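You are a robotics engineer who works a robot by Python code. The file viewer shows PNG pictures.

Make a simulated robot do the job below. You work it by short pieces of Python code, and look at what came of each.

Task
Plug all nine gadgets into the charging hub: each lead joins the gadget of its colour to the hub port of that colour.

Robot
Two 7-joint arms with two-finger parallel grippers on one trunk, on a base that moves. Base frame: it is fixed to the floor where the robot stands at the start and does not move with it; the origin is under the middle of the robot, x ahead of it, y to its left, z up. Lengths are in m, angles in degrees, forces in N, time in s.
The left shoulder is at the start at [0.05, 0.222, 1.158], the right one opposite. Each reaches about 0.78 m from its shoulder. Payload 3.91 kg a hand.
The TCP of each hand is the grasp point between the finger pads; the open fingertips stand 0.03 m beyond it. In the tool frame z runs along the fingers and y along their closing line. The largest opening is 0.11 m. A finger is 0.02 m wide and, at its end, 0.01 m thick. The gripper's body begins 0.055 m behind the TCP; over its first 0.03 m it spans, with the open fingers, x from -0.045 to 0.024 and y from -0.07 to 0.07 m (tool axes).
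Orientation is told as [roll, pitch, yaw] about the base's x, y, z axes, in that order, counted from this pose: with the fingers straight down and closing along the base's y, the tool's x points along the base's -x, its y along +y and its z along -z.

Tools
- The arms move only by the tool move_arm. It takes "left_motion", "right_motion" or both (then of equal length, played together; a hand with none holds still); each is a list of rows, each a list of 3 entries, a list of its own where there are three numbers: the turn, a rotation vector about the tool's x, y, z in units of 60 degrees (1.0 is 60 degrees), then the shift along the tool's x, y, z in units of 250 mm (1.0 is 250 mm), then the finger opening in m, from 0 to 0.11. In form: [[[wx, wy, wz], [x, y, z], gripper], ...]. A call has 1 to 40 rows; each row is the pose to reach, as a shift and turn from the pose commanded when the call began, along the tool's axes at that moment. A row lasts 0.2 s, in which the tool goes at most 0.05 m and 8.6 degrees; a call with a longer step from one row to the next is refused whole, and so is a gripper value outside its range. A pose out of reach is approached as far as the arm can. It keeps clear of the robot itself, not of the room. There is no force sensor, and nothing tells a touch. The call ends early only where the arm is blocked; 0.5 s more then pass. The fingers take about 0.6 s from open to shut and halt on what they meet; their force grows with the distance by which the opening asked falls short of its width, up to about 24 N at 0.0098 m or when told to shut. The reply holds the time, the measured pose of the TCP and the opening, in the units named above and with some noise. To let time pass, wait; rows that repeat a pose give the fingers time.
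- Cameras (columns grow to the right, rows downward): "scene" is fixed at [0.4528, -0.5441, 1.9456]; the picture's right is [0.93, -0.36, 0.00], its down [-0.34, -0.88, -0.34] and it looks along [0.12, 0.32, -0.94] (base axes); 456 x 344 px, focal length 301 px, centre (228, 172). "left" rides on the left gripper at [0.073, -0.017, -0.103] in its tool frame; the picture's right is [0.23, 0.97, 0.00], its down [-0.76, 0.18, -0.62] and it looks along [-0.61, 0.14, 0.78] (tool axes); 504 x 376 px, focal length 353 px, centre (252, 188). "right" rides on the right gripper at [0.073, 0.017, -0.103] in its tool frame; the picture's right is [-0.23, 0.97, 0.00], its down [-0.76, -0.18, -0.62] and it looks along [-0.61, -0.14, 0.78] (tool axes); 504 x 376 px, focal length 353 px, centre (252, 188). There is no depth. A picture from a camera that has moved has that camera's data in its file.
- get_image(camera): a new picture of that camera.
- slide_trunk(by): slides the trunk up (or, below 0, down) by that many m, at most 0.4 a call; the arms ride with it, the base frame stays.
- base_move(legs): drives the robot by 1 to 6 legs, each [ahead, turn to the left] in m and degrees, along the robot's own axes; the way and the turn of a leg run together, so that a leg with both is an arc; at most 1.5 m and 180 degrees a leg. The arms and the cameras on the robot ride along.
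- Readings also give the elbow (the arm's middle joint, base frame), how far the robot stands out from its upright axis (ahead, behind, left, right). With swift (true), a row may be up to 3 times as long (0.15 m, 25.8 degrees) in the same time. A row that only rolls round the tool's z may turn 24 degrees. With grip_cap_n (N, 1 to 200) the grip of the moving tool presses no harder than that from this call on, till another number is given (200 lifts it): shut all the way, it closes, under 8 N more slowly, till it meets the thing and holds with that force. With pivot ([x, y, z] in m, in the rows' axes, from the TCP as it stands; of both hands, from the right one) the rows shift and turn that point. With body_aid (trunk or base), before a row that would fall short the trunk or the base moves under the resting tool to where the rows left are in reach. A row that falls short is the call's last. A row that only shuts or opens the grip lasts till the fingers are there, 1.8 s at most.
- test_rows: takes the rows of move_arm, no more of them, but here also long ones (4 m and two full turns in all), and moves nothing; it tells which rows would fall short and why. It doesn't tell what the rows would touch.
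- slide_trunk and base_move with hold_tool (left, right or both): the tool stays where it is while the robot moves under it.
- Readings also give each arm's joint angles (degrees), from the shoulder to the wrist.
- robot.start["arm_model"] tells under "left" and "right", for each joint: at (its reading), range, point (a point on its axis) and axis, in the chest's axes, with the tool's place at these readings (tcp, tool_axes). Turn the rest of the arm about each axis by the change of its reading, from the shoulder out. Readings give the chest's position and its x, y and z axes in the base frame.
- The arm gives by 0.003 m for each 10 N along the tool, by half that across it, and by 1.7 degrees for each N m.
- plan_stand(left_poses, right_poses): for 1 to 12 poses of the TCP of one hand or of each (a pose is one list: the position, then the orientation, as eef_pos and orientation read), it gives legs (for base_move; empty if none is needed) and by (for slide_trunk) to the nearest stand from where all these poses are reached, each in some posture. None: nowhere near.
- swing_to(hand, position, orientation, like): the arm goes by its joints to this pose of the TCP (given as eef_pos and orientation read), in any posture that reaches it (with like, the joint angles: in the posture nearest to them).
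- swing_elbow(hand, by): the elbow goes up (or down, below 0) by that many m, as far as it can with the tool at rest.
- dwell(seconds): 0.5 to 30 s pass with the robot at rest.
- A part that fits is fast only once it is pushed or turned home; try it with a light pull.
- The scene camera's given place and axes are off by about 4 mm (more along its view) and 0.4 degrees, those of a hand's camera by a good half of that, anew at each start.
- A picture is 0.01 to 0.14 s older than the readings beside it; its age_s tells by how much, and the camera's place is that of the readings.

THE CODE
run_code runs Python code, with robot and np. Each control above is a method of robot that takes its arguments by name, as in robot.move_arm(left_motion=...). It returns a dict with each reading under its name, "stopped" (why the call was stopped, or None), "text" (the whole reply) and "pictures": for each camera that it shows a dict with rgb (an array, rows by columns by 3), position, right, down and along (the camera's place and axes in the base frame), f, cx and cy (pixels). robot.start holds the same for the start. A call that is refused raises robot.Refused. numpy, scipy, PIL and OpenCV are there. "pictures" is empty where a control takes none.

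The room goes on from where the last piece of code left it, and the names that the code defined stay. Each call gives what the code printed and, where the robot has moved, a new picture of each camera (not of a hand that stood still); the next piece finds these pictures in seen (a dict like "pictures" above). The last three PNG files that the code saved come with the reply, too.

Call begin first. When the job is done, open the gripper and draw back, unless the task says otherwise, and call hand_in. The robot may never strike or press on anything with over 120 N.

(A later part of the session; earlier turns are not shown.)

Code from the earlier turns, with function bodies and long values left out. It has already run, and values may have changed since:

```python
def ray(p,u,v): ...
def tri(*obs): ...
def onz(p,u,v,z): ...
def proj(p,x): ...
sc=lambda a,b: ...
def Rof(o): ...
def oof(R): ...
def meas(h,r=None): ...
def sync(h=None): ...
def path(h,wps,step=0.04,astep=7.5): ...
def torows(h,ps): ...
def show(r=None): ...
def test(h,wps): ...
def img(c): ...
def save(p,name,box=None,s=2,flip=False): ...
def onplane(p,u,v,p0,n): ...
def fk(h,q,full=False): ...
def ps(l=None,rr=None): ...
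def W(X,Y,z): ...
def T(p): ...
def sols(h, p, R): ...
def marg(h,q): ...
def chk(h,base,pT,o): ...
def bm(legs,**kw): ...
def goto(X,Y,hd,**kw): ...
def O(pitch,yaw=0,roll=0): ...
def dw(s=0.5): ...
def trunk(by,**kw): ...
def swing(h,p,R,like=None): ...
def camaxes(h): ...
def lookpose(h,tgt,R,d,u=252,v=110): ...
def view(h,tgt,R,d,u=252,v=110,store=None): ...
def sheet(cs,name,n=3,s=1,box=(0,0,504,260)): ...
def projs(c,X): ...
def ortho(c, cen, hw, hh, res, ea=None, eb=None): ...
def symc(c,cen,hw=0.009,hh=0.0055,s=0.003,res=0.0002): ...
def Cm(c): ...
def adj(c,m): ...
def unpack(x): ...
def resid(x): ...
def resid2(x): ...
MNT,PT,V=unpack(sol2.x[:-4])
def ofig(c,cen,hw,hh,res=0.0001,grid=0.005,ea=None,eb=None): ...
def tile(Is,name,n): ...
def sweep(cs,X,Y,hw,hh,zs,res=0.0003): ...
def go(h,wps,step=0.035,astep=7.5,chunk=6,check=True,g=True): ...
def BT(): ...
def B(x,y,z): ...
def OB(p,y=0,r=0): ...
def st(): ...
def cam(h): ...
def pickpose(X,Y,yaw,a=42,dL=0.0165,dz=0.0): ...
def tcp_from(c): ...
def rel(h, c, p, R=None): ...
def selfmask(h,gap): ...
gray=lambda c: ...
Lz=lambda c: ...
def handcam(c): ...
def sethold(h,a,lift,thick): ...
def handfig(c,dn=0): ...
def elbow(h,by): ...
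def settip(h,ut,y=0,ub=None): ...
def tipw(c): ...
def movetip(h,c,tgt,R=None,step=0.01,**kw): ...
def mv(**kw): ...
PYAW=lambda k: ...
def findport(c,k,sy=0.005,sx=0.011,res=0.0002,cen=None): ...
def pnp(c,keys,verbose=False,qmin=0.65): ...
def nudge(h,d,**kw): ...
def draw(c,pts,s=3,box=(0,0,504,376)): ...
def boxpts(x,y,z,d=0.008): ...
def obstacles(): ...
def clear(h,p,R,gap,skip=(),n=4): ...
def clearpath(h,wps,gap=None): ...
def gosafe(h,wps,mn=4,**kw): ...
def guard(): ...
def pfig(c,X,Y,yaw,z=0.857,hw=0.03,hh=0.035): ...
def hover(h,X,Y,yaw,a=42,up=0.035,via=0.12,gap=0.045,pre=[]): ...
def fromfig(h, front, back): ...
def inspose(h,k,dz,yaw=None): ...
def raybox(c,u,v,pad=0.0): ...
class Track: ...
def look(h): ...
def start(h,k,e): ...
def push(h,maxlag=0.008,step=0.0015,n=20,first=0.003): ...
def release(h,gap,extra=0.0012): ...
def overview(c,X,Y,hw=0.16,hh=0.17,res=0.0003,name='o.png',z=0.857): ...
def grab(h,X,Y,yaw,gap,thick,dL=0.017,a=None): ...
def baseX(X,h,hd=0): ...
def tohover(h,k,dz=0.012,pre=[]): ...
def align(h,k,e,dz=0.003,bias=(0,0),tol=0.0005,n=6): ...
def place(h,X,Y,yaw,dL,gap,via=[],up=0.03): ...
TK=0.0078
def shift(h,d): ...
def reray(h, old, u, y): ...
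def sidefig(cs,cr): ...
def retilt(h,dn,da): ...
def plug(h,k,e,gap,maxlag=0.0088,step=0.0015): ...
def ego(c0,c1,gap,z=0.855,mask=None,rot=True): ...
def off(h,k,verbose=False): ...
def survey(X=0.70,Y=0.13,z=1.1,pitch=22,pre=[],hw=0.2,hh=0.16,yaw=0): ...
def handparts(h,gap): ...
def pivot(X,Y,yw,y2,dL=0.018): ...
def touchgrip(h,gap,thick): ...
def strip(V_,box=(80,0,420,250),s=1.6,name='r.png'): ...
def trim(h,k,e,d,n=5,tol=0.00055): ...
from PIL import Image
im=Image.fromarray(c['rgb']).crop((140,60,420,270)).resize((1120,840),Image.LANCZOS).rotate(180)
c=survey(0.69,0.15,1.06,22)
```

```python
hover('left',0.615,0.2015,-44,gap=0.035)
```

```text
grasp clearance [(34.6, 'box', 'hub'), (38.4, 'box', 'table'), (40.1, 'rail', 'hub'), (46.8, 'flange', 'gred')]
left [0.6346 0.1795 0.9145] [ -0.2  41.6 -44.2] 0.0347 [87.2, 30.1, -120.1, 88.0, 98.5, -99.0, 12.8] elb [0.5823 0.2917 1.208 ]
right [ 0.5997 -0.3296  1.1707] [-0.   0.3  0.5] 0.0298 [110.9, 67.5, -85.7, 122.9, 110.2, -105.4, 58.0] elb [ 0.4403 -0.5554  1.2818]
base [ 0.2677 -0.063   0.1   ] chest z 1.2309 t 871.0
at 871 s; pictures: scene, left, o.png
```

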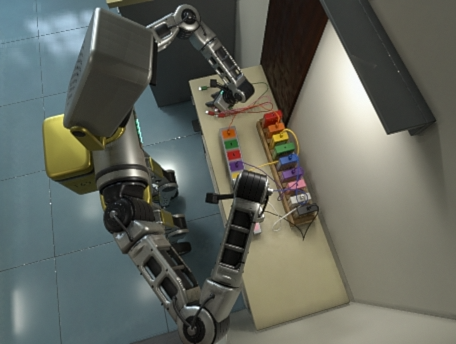

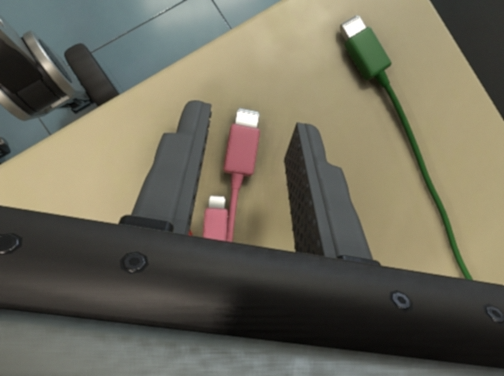

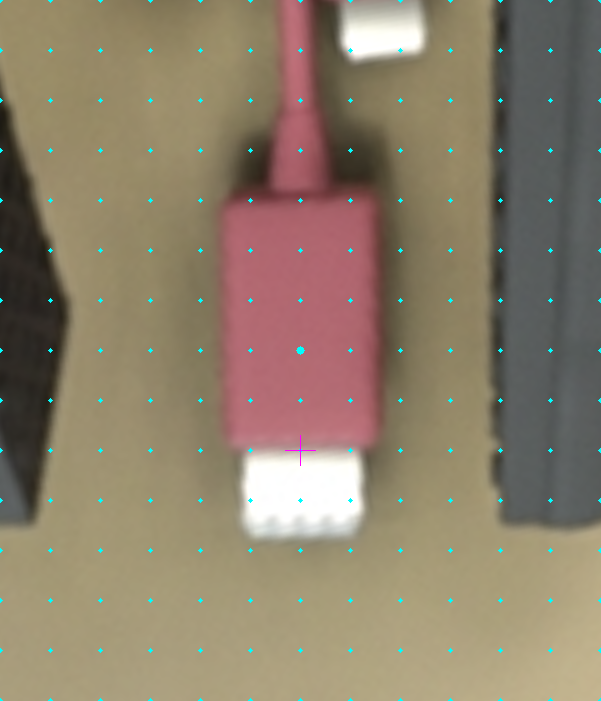

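```python
h='left'
grab(h,*fromfig(h,(303,448),(300,195)),0.024,TK,dL=0.0178)
```

```text
[  0.6149   0.2011 -43.3206] [(34.2, 'box', 'hub'), (38.4, 'box', 'table'), (39.4, 'rail', 'hub'), (45.2, 'flange', 'gred')]
descent [854.2 853.4 852.6 851.4 850.8 850.8 850.8 850.8 850.8] 41
gap 0.0151 lift 0 a 42.50117312375904 ori [ -0.1568  42.4998 -49.8333]
gap 0.0151
at 880 s; pictures: scene, left, o.png
```

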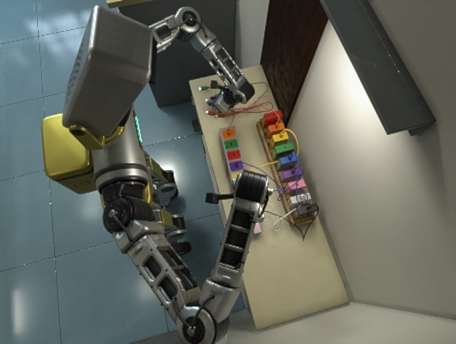

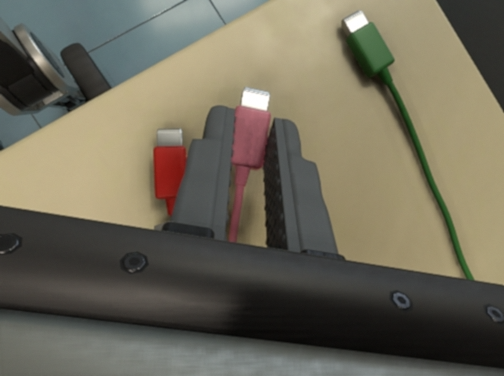

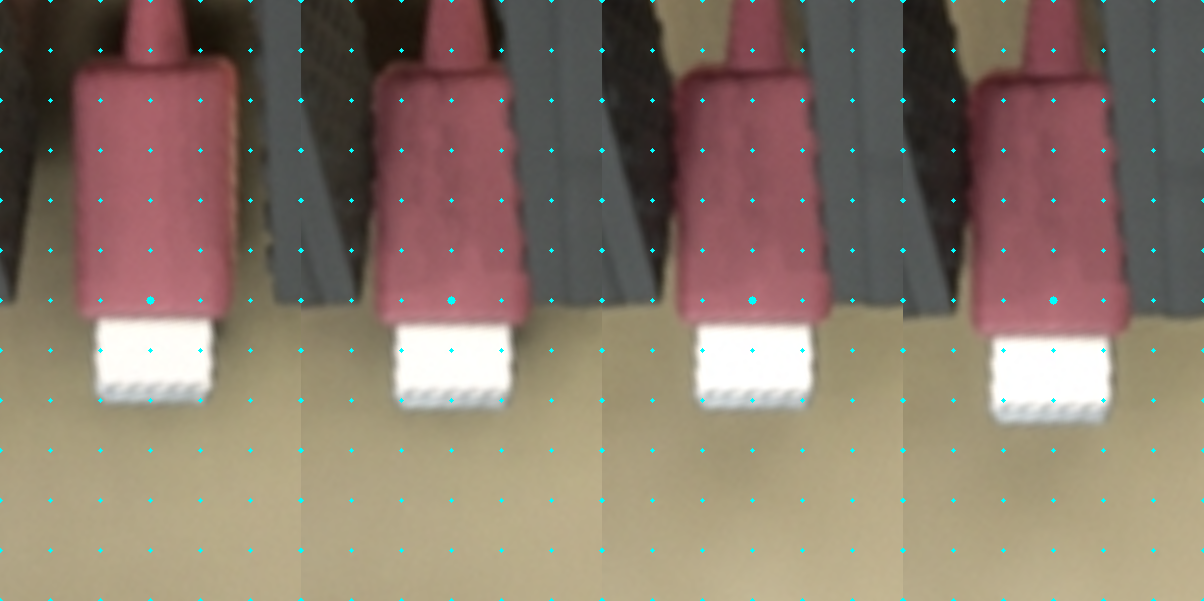

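```python
settip(h,0.0267,0.0002,0.0174)
import linecache
ks=[k for k in linecache.cache if not k.endswith('.py') or 'piece' in k or '<' in k]
print(len(ks),ks[-5:])
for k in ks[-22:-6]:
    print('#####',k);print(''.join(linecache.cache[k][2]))
```

```text
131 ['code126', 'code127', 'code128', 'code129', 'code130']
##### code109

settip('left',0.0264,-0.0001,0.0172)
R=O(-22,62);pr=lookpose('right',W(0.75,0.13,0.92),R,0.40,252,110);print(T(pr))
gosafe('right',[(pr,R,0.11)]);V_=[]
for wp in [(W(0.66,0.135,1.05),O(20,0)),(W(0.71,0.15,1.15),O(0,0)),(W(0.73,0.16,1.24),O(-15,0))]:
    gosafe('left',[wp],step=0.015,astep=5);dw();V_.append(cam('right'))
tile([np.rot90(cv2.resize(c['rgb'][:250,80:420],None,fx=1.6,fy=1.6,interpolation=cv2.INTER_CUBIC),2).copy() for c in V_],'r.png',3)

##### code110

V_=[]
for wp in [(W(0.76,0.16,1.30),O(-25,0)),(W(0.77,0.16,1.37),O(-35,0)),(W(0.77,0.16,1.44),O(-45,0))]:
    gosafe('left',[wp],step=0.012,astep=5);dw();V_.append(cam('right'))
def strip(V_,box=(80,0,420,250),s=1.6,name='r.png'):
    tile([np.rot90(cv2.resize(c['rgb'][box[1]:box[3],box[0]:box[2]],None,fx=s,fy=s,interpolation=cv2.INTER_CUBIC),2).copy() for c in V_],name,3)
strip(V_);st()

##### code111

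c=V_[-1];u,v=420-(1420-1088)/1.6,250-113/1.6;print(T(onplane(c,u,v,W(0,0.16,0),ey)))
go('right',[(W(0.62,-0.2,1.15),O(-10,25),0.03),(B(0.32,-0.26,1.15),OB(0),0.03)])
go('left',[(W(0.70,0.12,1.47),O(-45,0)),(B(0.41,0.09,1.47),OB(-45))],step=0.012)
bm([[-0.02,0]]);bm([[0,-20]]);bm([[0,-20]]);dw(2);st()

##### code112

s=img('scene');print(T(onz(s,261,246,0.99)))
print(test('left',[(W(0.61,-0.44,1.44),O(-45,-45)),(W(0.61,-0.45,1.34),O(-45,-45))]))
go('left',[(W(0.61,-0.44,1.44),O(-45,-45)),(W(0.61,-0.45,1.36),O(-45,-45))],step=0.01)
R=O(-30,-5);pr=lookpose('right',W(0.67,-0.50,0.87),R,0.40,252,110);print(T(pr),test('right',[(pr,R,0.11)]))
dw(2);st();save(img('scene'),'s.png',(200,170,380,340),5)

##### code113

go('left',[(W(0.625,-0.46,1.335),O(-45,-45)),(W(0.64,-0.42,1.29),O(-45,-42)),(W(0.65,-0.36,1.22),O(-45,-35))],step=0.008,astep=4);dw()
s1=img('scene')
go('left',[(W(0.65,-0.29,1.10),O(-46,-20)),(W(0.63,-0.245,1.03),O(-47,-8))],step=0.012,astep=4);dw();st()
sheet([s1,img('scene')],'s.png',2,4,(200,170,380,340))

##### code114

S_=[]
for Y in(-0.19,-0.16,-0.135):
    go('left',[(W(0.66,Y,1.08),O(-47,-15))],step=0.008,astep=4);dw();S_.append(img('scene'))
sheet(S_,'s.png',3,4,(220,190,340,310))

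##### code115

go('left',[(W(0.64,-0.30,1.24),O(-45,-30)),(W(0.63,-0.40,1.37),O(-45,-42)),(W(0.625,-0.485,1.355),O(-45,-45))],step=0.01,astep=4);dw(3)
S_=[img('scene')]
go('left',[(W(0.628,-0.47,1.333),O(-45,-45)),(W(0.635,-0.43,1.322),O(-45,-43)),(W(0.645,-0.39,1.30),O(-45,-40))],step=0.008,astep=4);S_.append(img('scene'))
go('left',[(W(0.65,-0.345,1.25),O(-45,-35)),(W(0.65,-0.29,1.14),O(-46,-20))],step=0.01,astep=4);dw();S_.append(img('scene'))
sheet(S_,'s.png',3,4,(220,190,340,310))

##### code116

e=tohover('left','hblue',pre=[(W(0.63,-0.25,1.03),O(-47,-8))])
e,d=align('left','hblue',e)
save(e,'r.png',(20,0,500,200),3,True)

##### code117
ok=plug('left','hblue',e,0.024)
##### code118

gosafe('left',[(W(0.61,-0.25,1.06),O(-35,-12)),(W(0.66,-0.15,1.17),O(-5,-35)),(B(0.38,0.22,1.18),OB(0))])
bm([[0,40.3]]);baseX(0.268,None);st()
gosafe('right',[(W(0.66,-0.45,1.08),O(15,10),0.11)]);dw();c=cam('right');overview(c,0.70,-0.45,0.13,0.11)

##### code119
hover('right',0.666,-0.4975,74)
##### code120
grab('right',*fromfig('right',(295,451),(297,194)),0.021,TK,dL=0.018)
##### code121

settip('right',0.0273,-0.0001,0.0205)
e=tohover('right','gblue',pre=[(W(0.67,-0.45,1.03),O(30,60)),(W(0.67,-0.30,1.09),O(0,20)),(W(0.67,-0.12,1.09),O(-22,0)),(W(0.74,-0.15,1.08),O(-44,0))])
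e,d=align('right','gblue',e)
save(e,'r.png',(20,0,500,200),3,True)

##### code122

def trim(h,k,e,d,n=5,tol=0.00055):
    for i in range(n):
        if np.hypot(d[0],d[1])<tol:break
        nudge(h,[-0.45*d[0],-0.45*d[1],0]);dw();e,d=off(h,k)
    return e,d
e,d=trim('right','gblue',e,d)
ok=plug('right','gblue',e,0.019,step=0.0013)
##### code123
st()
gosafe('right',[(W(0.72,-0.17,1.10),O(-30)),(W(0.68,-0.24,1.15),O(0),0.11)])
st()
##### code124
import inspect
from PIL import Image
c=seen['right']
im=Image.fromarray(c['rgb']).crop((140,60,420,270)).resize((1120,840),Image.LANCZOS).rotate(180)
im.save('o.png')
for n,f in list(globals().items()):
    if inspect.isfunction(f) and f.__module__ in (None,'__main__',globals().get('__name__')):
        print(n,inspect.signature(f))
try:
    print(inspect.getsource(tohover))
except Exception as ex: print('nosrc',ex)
at 880 s; pictures: none, as the robot has not moved
```

```python
R=O(-22,62);pr=lookpose('right',W(0.75,0.13,0.92),R,0.40,252,110);print(T(pr))
gosafe('right',[(W(0.62,-0.2,1.15),O(-10,25),0.11),(pr,R,0.11)]);V_=[]
for wp in [(W(0.66,0.18,1.05),O(20,-20)),(W(0.71,0.17,1.15),O(0,0)),(W(0.73,0.17,1.24),O(-15,0))]:
    gosafe('left',[wp],step=0.015,astep=5);dw();V_.append(cam('right'))
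strip(V_)
```

```text
[ 0.6421 -0.0244  1.1209]
at 893 s; pictures: scene, right, left, r.png
```

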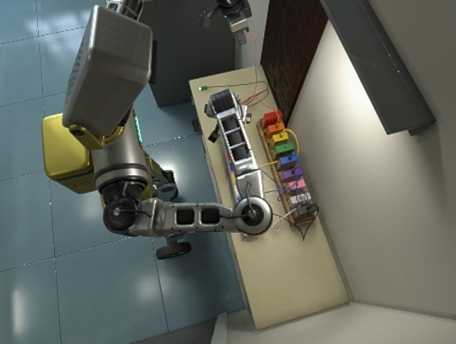

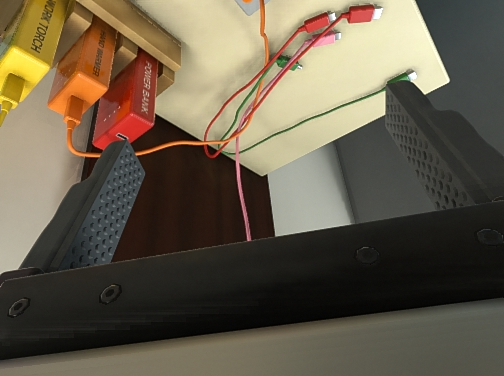

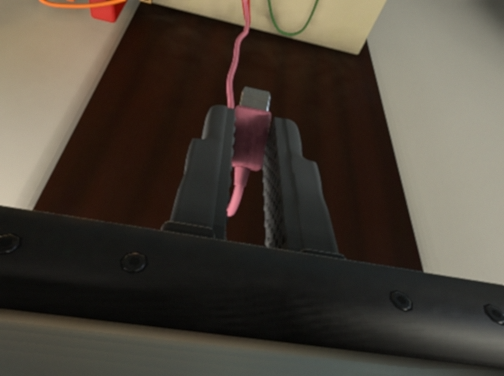

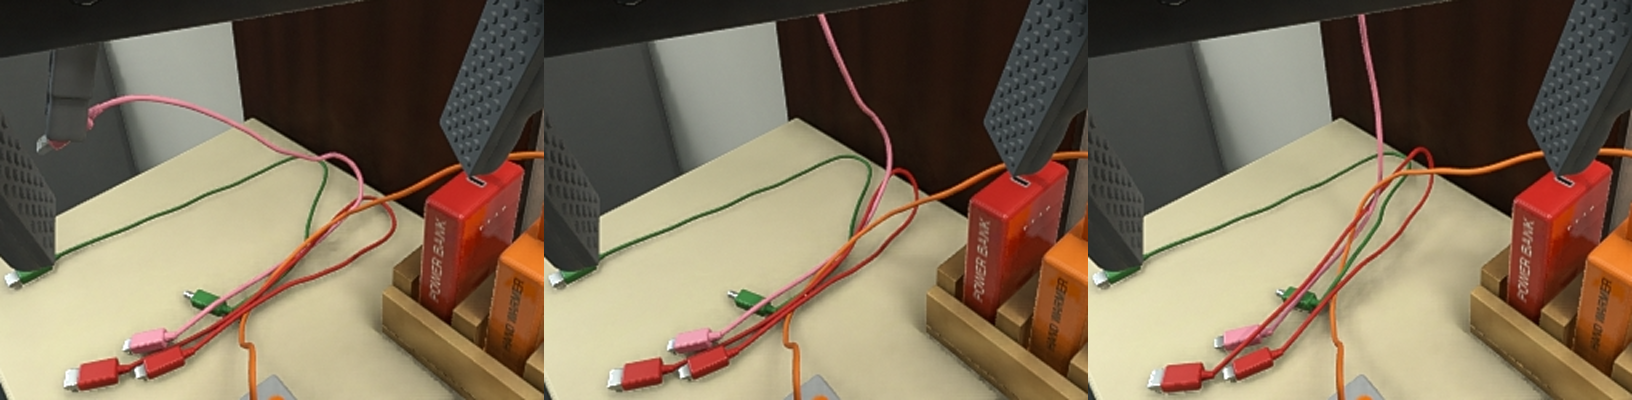

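```python
V_=[]
for wp in [(W(0.745,0.18,1.275),O(-20,0)),(W(0.76,0.19,1.31),O(-25,0)),(W(0.77,0.19,1.345),O(-32,0))]:
    gosafe('left',[wp],step=0.010,astep=5);dw();V_.append(cam('right'))
strip(V_)
```

```text
at 899 s; pictures: scene, left, r.png
```

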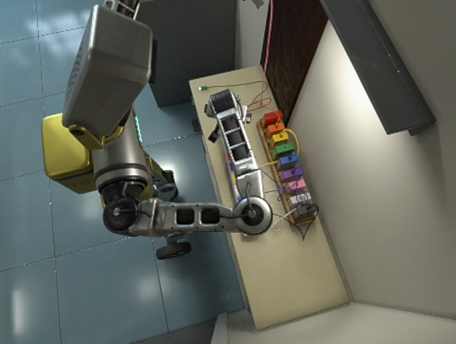

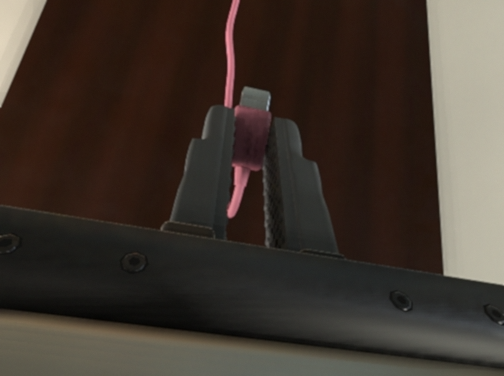

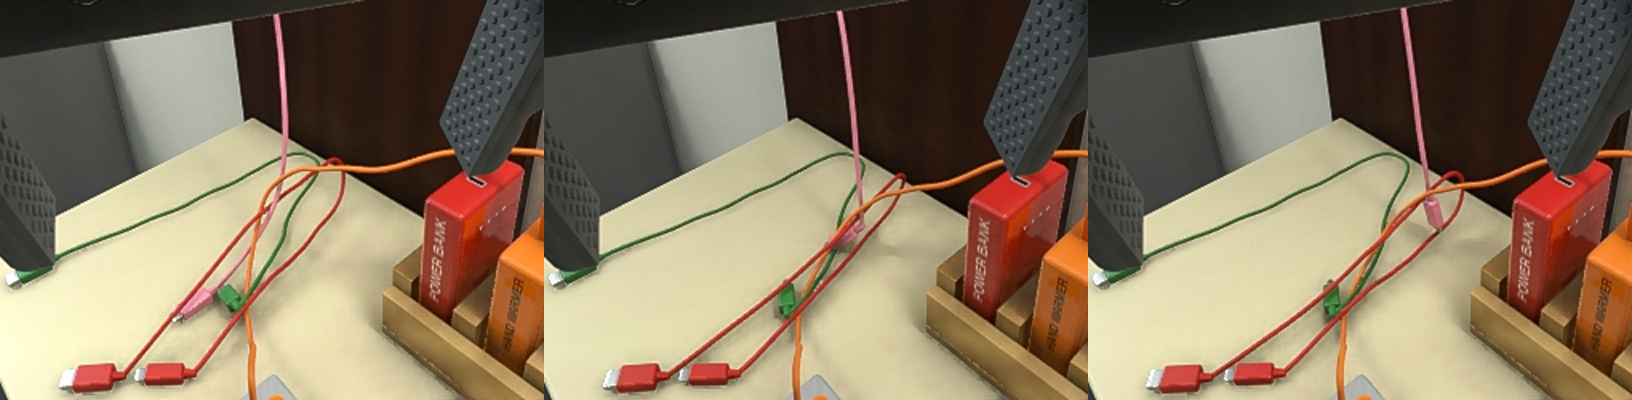

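```python
V_=[]
for wp in [(W(0.77,0.205,1.38),O(-38,0)),(W(0.77,0.205,1.41),O(-42,0)),(W(0.765,0.195,1.45),O(-45,0))]:
    gosafe('left',[wp],step=0.008,astep=5);dw();V_.append(cam('right'))
strip(V_);st()
```

```text
left [0.7641 0.1948 1.4511] [  0.1 -45.   -0.1] 0.0151 [137.5, 44.4, -88.9, 81.3, 91.3, -93.1, 36.9] elb [0.4662 0.3507 1.4039]
right [ 0.6409 -0.0245  1.121 ] [ -0.  -21.7  62.1] 0.1102 [98.0, 20.9, -86.1, 112.6, 88.5, -74.5, 31.2] elb [ 0.6017 -0.3756  1.2768]
base [ 0.2677 -0.063   0.1   ] chest z 1.2367 t 906.1
at 906 s; pictures: scene, left, r.png
```

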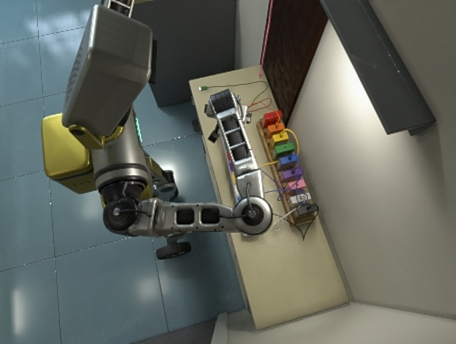

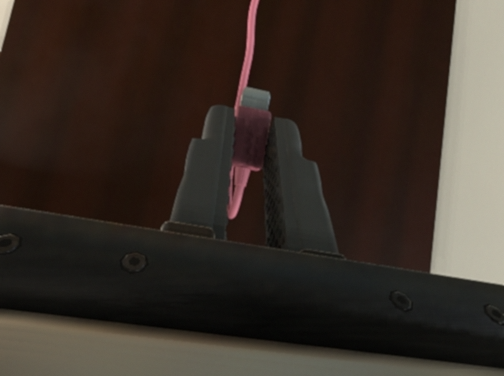

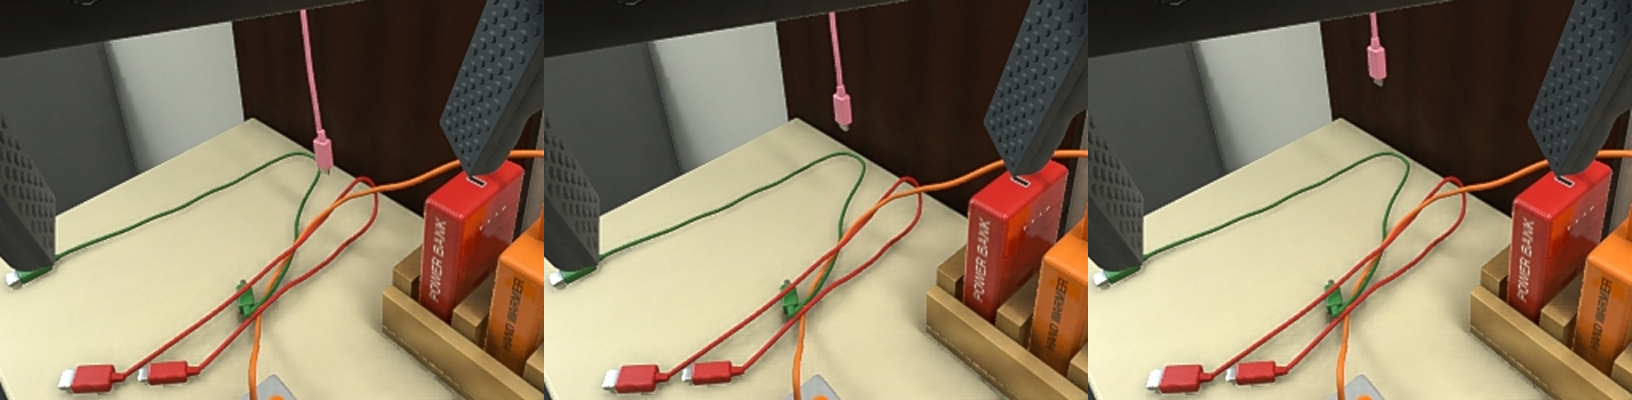

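```python
go('right',[(W(0.62,-0.2,1.15),O(-10,25),0.03),(B(0.32,-0.26,1.15),OB(0),0.03)])
go('left',[(W(0.70,0.14,1.48),O(-45,0)),(B(0.41,0.09,1.49),OB(-45))],step=0.012)
bm([[-0.02,0]]);bm([[0,-20]]);bm([[0,-20]]);dw(2);st()
save(img('scene'),'s.png',(200,130,380,300),5)
```

```text
left [ 0.6186 -0.2576  1.492 ] [  0.1 -45.  -40.1] 0.0151 [147.3, 24.1, -85.7, 82.2, 99.9, -100.6, 59.5] elb [0.61   0.0555 1.4688]
right [ 0.3253 -0.4679  1.1533] [ -0.1  -0.1 -39.7] 0.0295 [108.2, 69.7, -86.1, 128.6, 108.2, -102.3, 60.8] elb [ 0.0573 -0.5506  1.2757]
base [  0.2457  -0.0629 -40.    ] chest z 1.2354 t 922.3
at 923 s; pictures: scene, right, left, s.png
```

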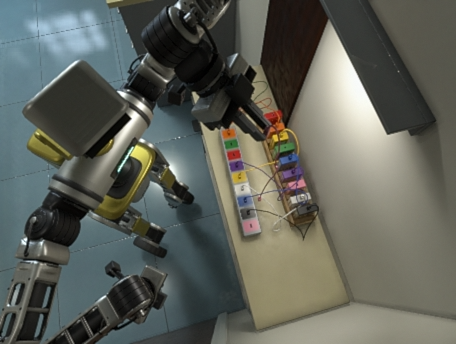

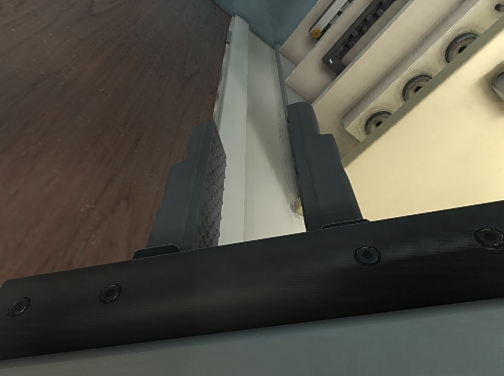

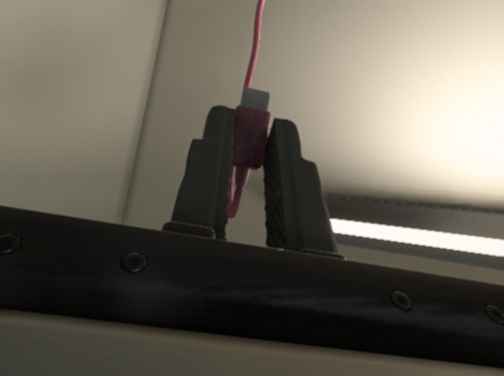

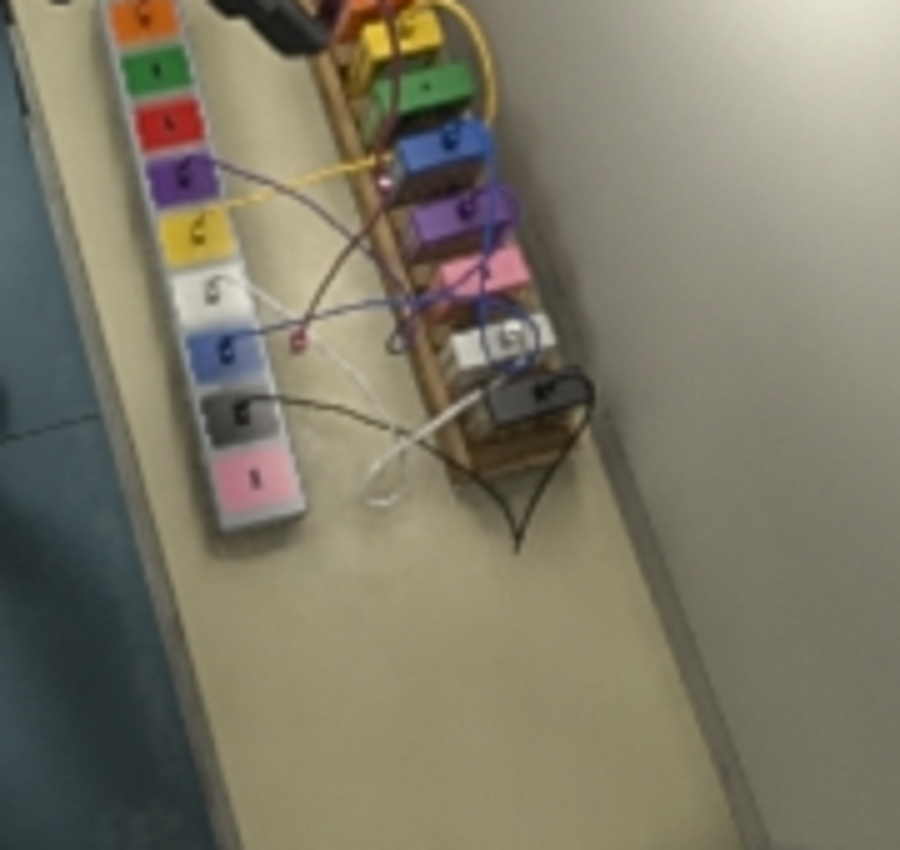

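```python
go('left',[(W(0.61,-0.44,1.46),O(-45,-45)),(W(0.625,-0.485,1.40),O(-45,-45)),(W(0.625,-0.485,1.355),O(-45,-45))],step=0.01,astep=4);dw(3)
S_=[img('scene')]
go('left',[(W(0.628,-0.47,1.333),O(-45,-45)),(W(0.635,-0.43,1.322),O(-45,-43)),(W(0.645,-0.39,1.30),O(-45,-40))],step=0.008,astep=4);S_.append(img('scene'))
go('left',[(W(0.65,-0.345,1.25),O(-45,-35)),(W(0.65,-0.31,1.17),O(-46,-20))],step=0.01,astep=4);dw();S_.append(img('scene'))
sheet(S_,'s.png',3,4,(220,190,340,310))
```

```text
at 948 s; pictures: scene, left, s.png
```

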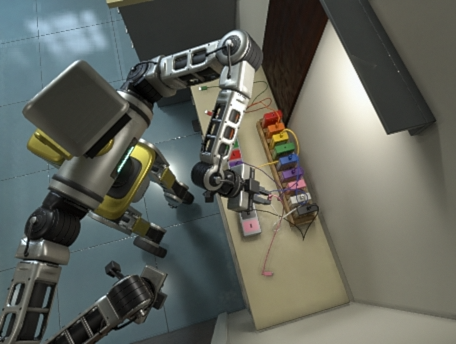

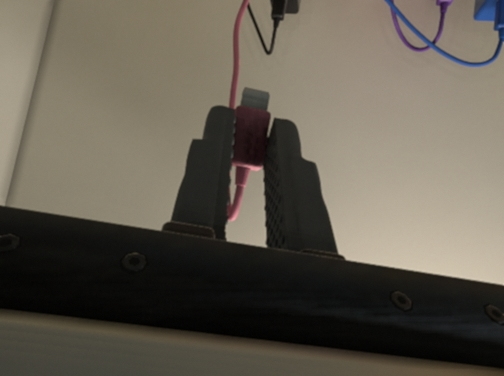

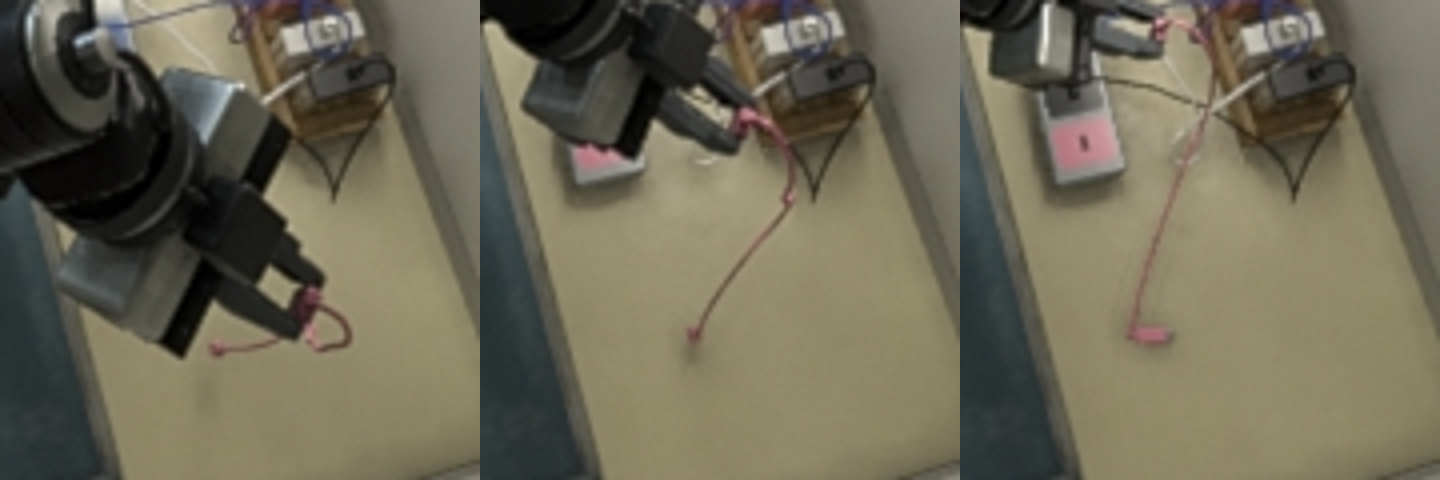

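```python
s=img('scene');print(T(onz(s,263,274,0.854)),T(onz(s,273,274,0.854)))
go('left',[(W(0.635,-0.40,1.33),O(-45,-40)),(W(0.615,-0.47,1.375),O(-45,-50)),(W(0.615,-0.495,1.365),O(-45,-55))],step=0.01,astep=4);dw(3)
S_=[img('scene')]
for wp in [[(W(0.617,-0.485,1.338),O(-45,-55)),(W(0.63,-0.44,1.328),O(-45,-55))],[(W(0.65,-0.39,1.315),O(-45,-52))],[(W(0.665,-0.345,1.29),O(-45,-48))],[(W(0.675,-0.30,1.255),O(-45,-42))],[(W(0.675,-0.275,1.20),O(-45,-35))]]:
    go('left',wp,step=0.008,astep=4);S_.append(img('scene'))
sheet(S_,'s.png',3,4,(220,190,340,310))
```

```text
[ 0.6308 -0.5023  0.854 ] [ 0.664  -0.5112  0.854 ]
at 976 s; pictures: scene, left, s.png
```

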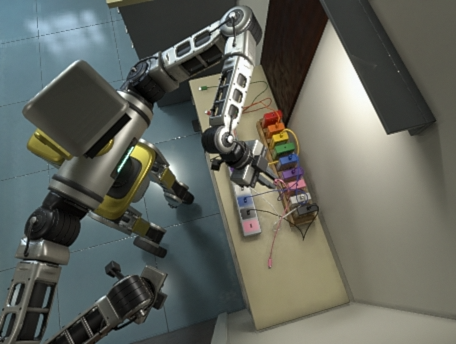

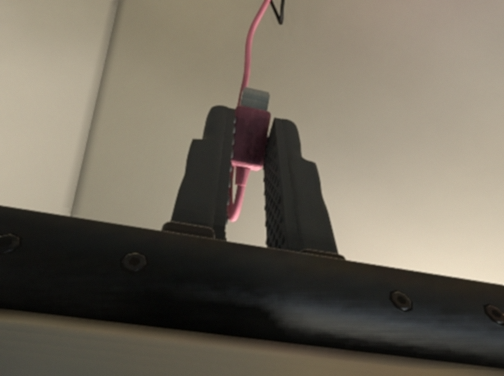

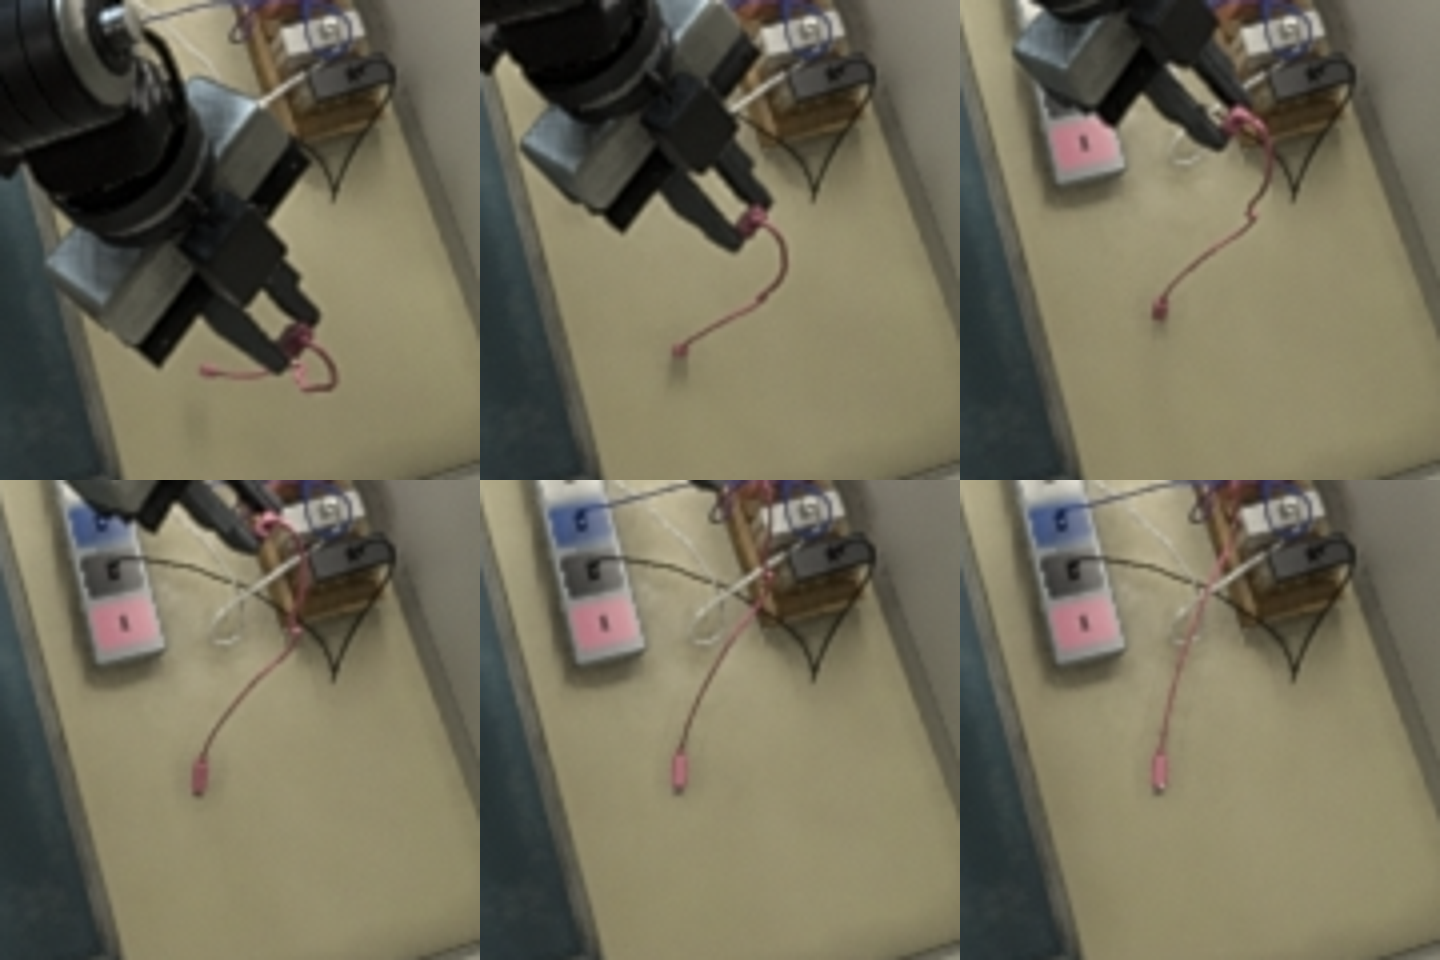

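```python
e=tohover('left','hpink',pre=[(W(0.665,-0.26,1.10),O(-46,-20)),(W(0.63,-0.29,1.02),O(-47,-8))])
e,d=align('left','hpink',e)
save(e,'r.png',(20,0,500,200),3,True)
```

```text
seated clearance [(3.5, 'fing', 'hub'), (15.3, 'fing', 'plughblack'), (43.5, 'fing', 'table'), (58.0, 'fing', 'plughblue')]
hpink [ 1.4 -1.7  0. ] 0.81
  tip [ 1.54  1.09 10.72] ori [  0.1 -47.6  -3.7] [('hpink', 0.01)]
left [ 0.6127 -0.3357  0.9407] [  0.1 -47.6  -3.7] 0.0151 [89.6, -2.8, -121.2, 92.5, 54.9, -94.5, 140.6] elb [ 0.6367 -0.1428  1.2157]
right [ 0.3253 -0.4679  1.1533] [ -0.1  -0.2 -39.7] 0.0295 [108.5, 69.4, -85.5, 128.2, 108.9, -102.9, 60.9] elb [ 0.0574 -0.5505  1.2717]
base [  0.2457  -0.0629 -40.    ] chest z 1.2309 t 980.3
  tip [ 0.11 -0.57  4.6 ] ori [  0.1 -47.6  -3.3] [('hpink', 0.0)]
  tip [-0.37  0.54  3.98] ori [ -0.1 -47.6  -2.9] [('hpink', 0.0)]
  tip [0.81 0.6  2.48] ori [  0.  -47.6  -3. ] [('hpink', 0.0)]
  tip [ 0.41 -0.32  2.45] ori [ -0.  -47.7  -3. ] [('hpink', 0.0)]
  tip [-0.96 -0.12  2.62] ori [  0.1 -47.6  -3.1] [('hpink', 0.0)]
  tip [0.24 0.72 2.6 ] ori [  0.1 -47.6  -3.1] [('hpink', 0.0)]
  tip [ 0.32 -0.38  2.38] ori [  0.2 -47.6  -3.1] [('hpink', 0.0)]
at 987 s; pictures: scene, left, o.png, r.png
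```

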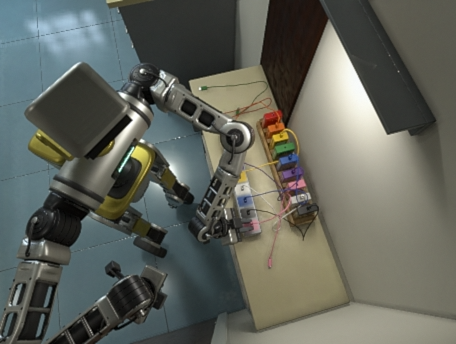

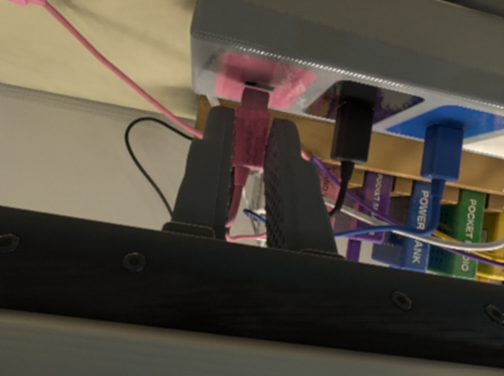

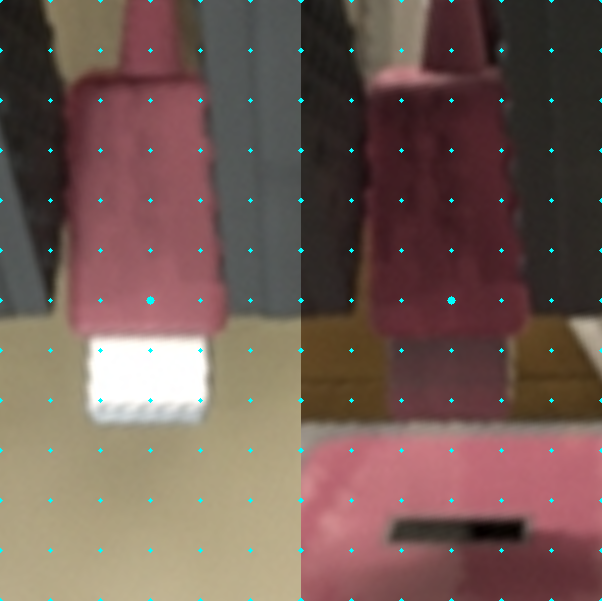

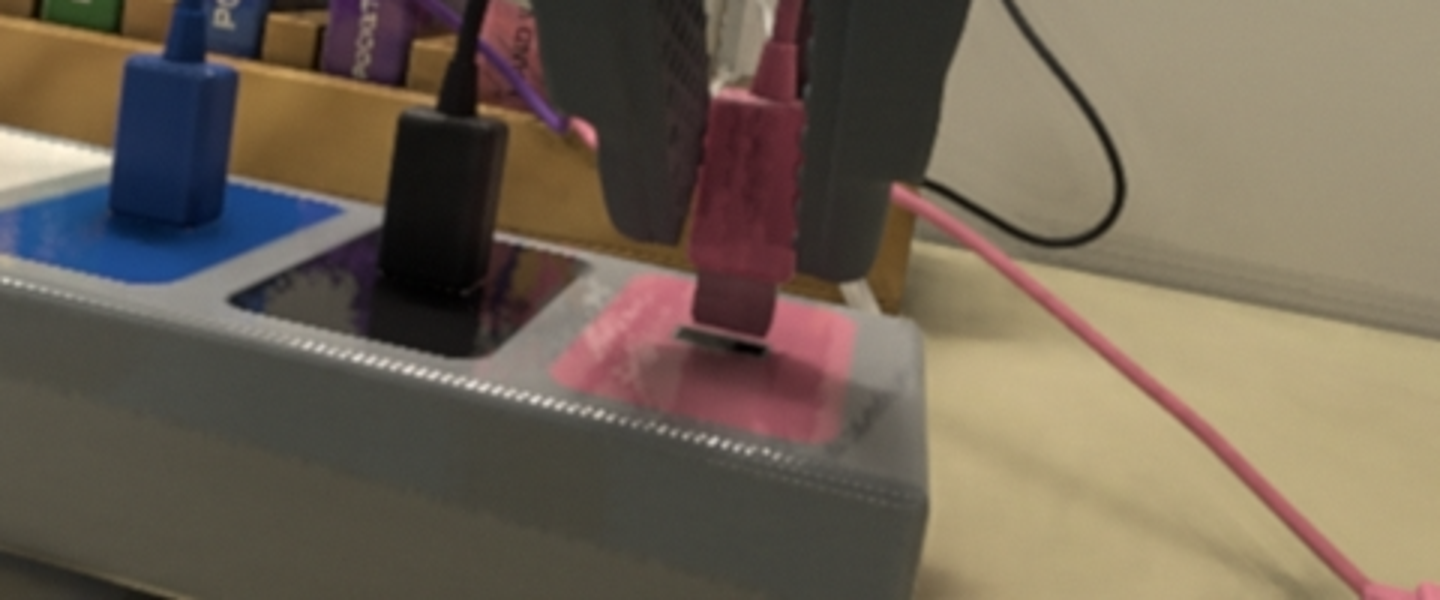

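```python
ok=plug('left','hpink',e,0.024)
```

```text
cmd -0.1 tip [-0.02 -0.57  1.19] ori [  0.1 -47.5  -3.1] 65
  cmd -1.6 tip [ 0.41 -0.39 -0.35] ori [  0.1 -47.6  -3. ] 57
  cmd -3.1 tip [ 0.46 -0.07 -1.53] ori [  0.2 -47.8  -3.1] 48
  cmd -4.6 tip [ 0.87  0.1  -1.97] ori [  0.2 -47.9  -3. ] 43
  cmd -6.1 tip [ 0.51  0.43 -2.7 ] ori [  0.1 -48.1  -2.9] 40
  cmd -7.6 tip [ 2.11  0.38 -3.99] ori [  0.1 -48.3  -2.7] 42
  cmd -9.1 tip [ 0.95  0.46 -4.71] ori [ -0.1 -48.6  -2.7] 37
  cmd -10.6 tip [ 0.01  0.36 -6.22] ori [ -0.2 -47.8  -2.7] 42
  cmd -12.1 tip [ 1.18  0.91 -7.73] ori [ -0.4 -48.   -2.5] 29
  cmd -13.6 tip [ 1.77  1.21 -8.41] ori [ -0.4 -48.   -2.4] 27
  cmd -15.1 tip [ 0.65  0.58 -8.54] ori [ -0.4 -48.   -2.4] 34
  cmd -16.6 tip [ 1.4   0.87 -9.07] ori [ -0.4 -48.4  -2.4] 31
  cmd -18.1 tip [ 0.92  0.65 -8.84] ori [ -0.3 -48.5  -2.4] 40
depth 8.84 of 9.3 lag 9.3 True
  cmd -11.0 tip [ 1.09  0.8  -8.73] ori [ -0.3 -48.2  -2.5] 32
at 999 s; pictures: scene, left, r.png
```

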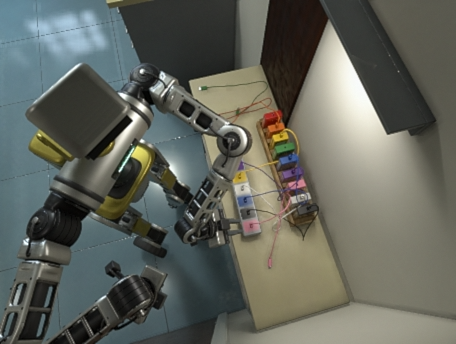

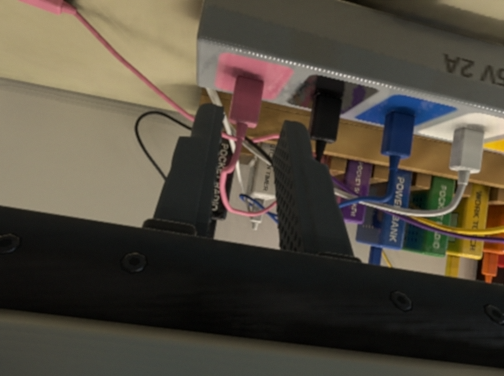

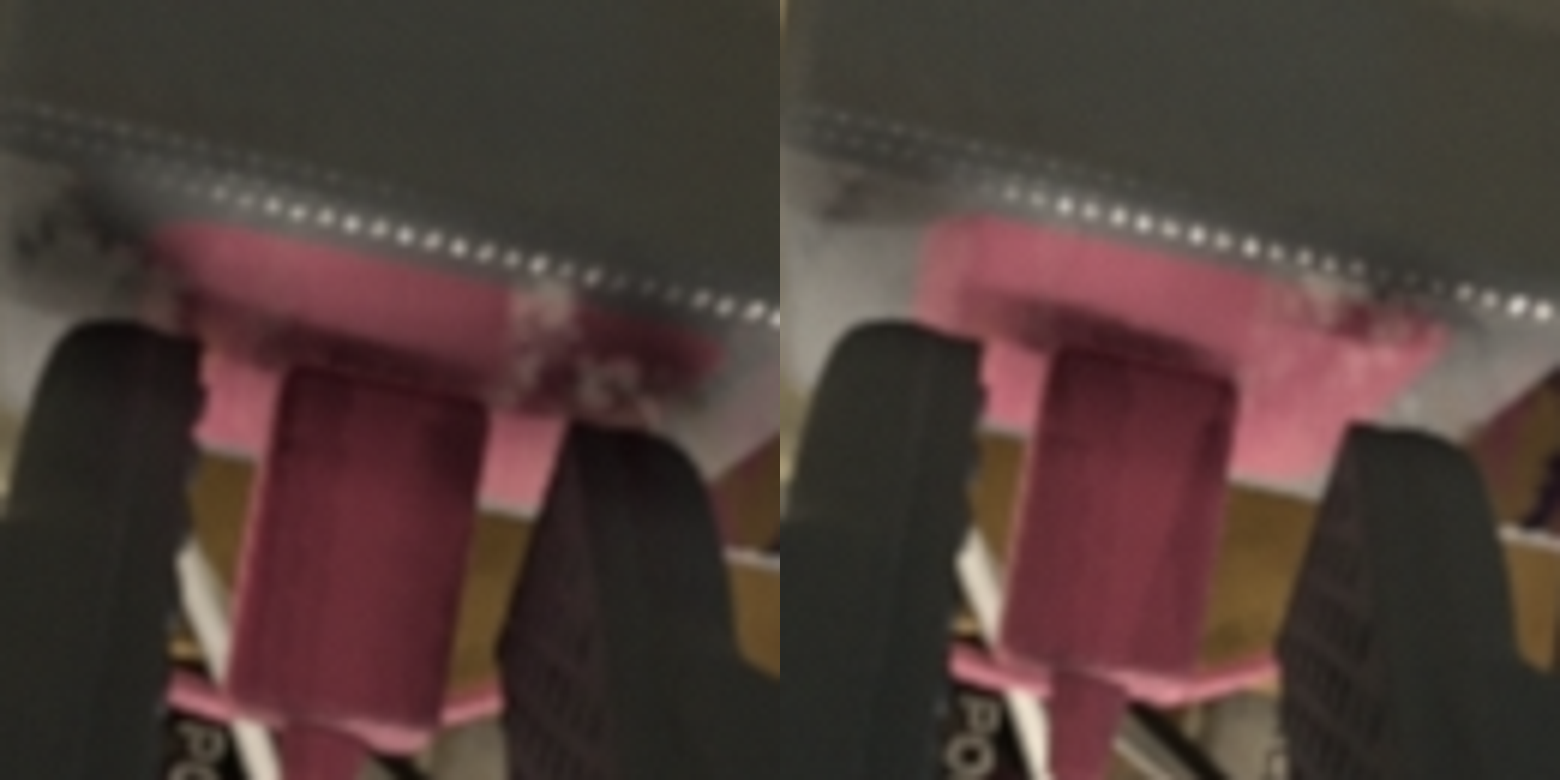

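```python
gosafe('left',[(W(0.585,-0.31,1.06),O(-35,-12)),(W(0.66,-0.15,1.17),O(-5,-35)),(B(0.38,0.22,1.18),OB(0))])
bm([[0,40.0]]);baseX(0.268,None);st()
gosafe('right',[(W(0.66,-0.42,1.10),O(15,10),0.11)]);dw();c=cam('right');overview(c,0.70,-0.40,0.15,0.12)
```

```text
left [0.6493 0.1571 1.1779] [ 0.1 -0.2 -0.1] 0.0242 [110.9, 55.3, -88.2, 113.3, 108.6, -102.4, 60.1] elb [0.4922 0.3923 1.3005]
right [ 0.5884 -0.3227  1.1524] [-0.2 -0.   0.3] 0.0295 [108.2, 69.4, -85.6, 128.3, 108.6, -102.7, 60.9] elb [ 0.4377 -0.5586  1.2737]
base [ 0.2691 -0.0602 -0.1   ] chest z 1.2331 t 1005.1
at 1007 s; pictures: scene, right, left, o.png
```

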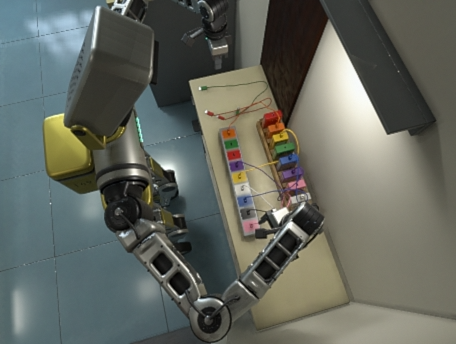

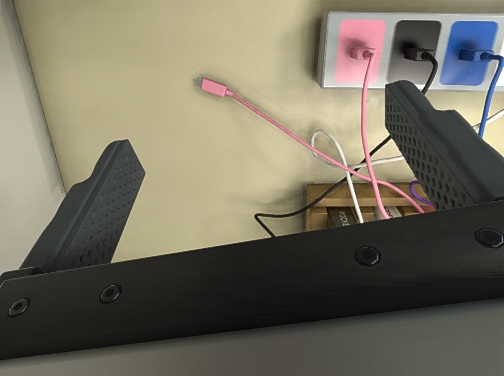

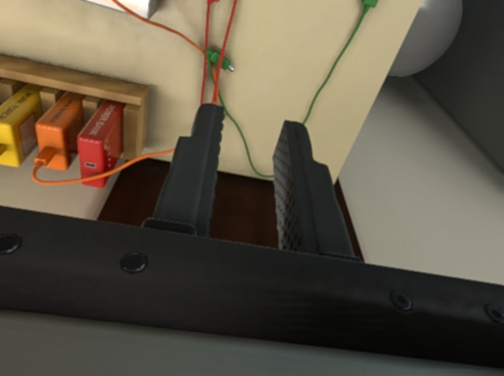

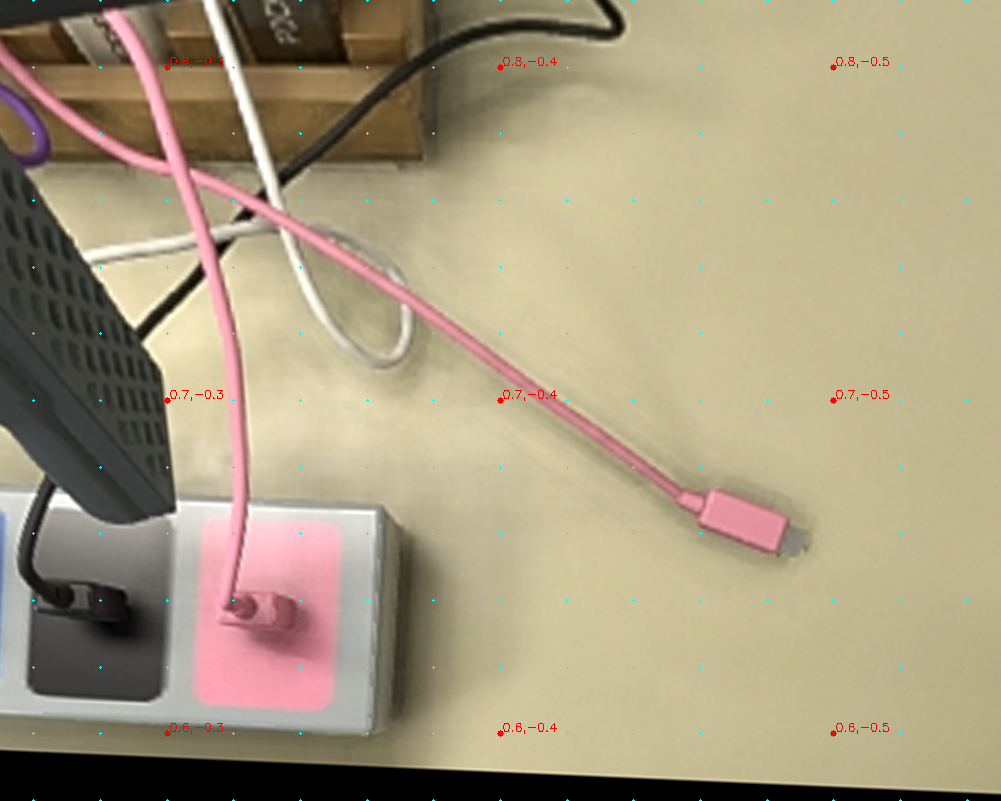

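```python
V2=[]
tg=PT['gpink']+[0,0,0.03]
for R,d in [(O(-20,10),0.24),(O(-48,0),0.22)]:
    p=lookpose('right',tg,R,d,252,120);print(T(p),clear('right',p,R,0.11))
    gosafe('right',[(p,R,0.11)]);dw();V2.append(cam('right'))
strip(V2,(100,0,400,240),2.6)
```

```text
[ 0.7516 -0.2591  1.0781] [(60.1, 'fing', 'pluggblack'), (77.8, 'fing', 'pluggblue'), (77.9, 'fing', 'gblack'), (84.0, 'fing', 'pluggwhite')]
[ 0.7367 -0.2488  1.0291] [(46.2, 'fing', 'gblue'), (47.8, 'fing', 'gblack'), (55.4, 'fing', 'pluggblue'), (57.9, 'fing', 'pluggblack')]
at 1012 s; pictures: scene, right
```

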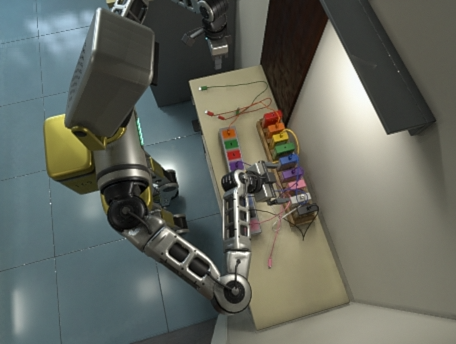

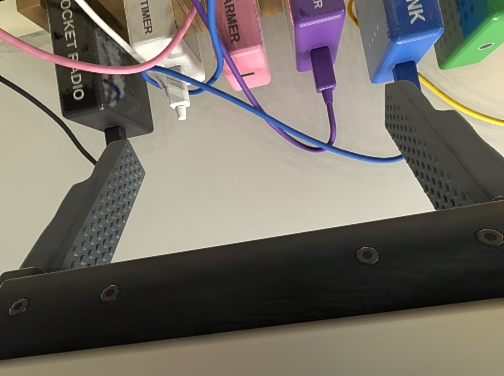

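```python
for i,c in enumerate(V2):
    Image.fromarray(c['rgb']).crop((100,0,420,220)).resize((1280,880),Image.LANCZOS).rotate(180).save(f'v{i}.png')
```

```text
at 1012 s; pictures: v0.png, v1.png
```

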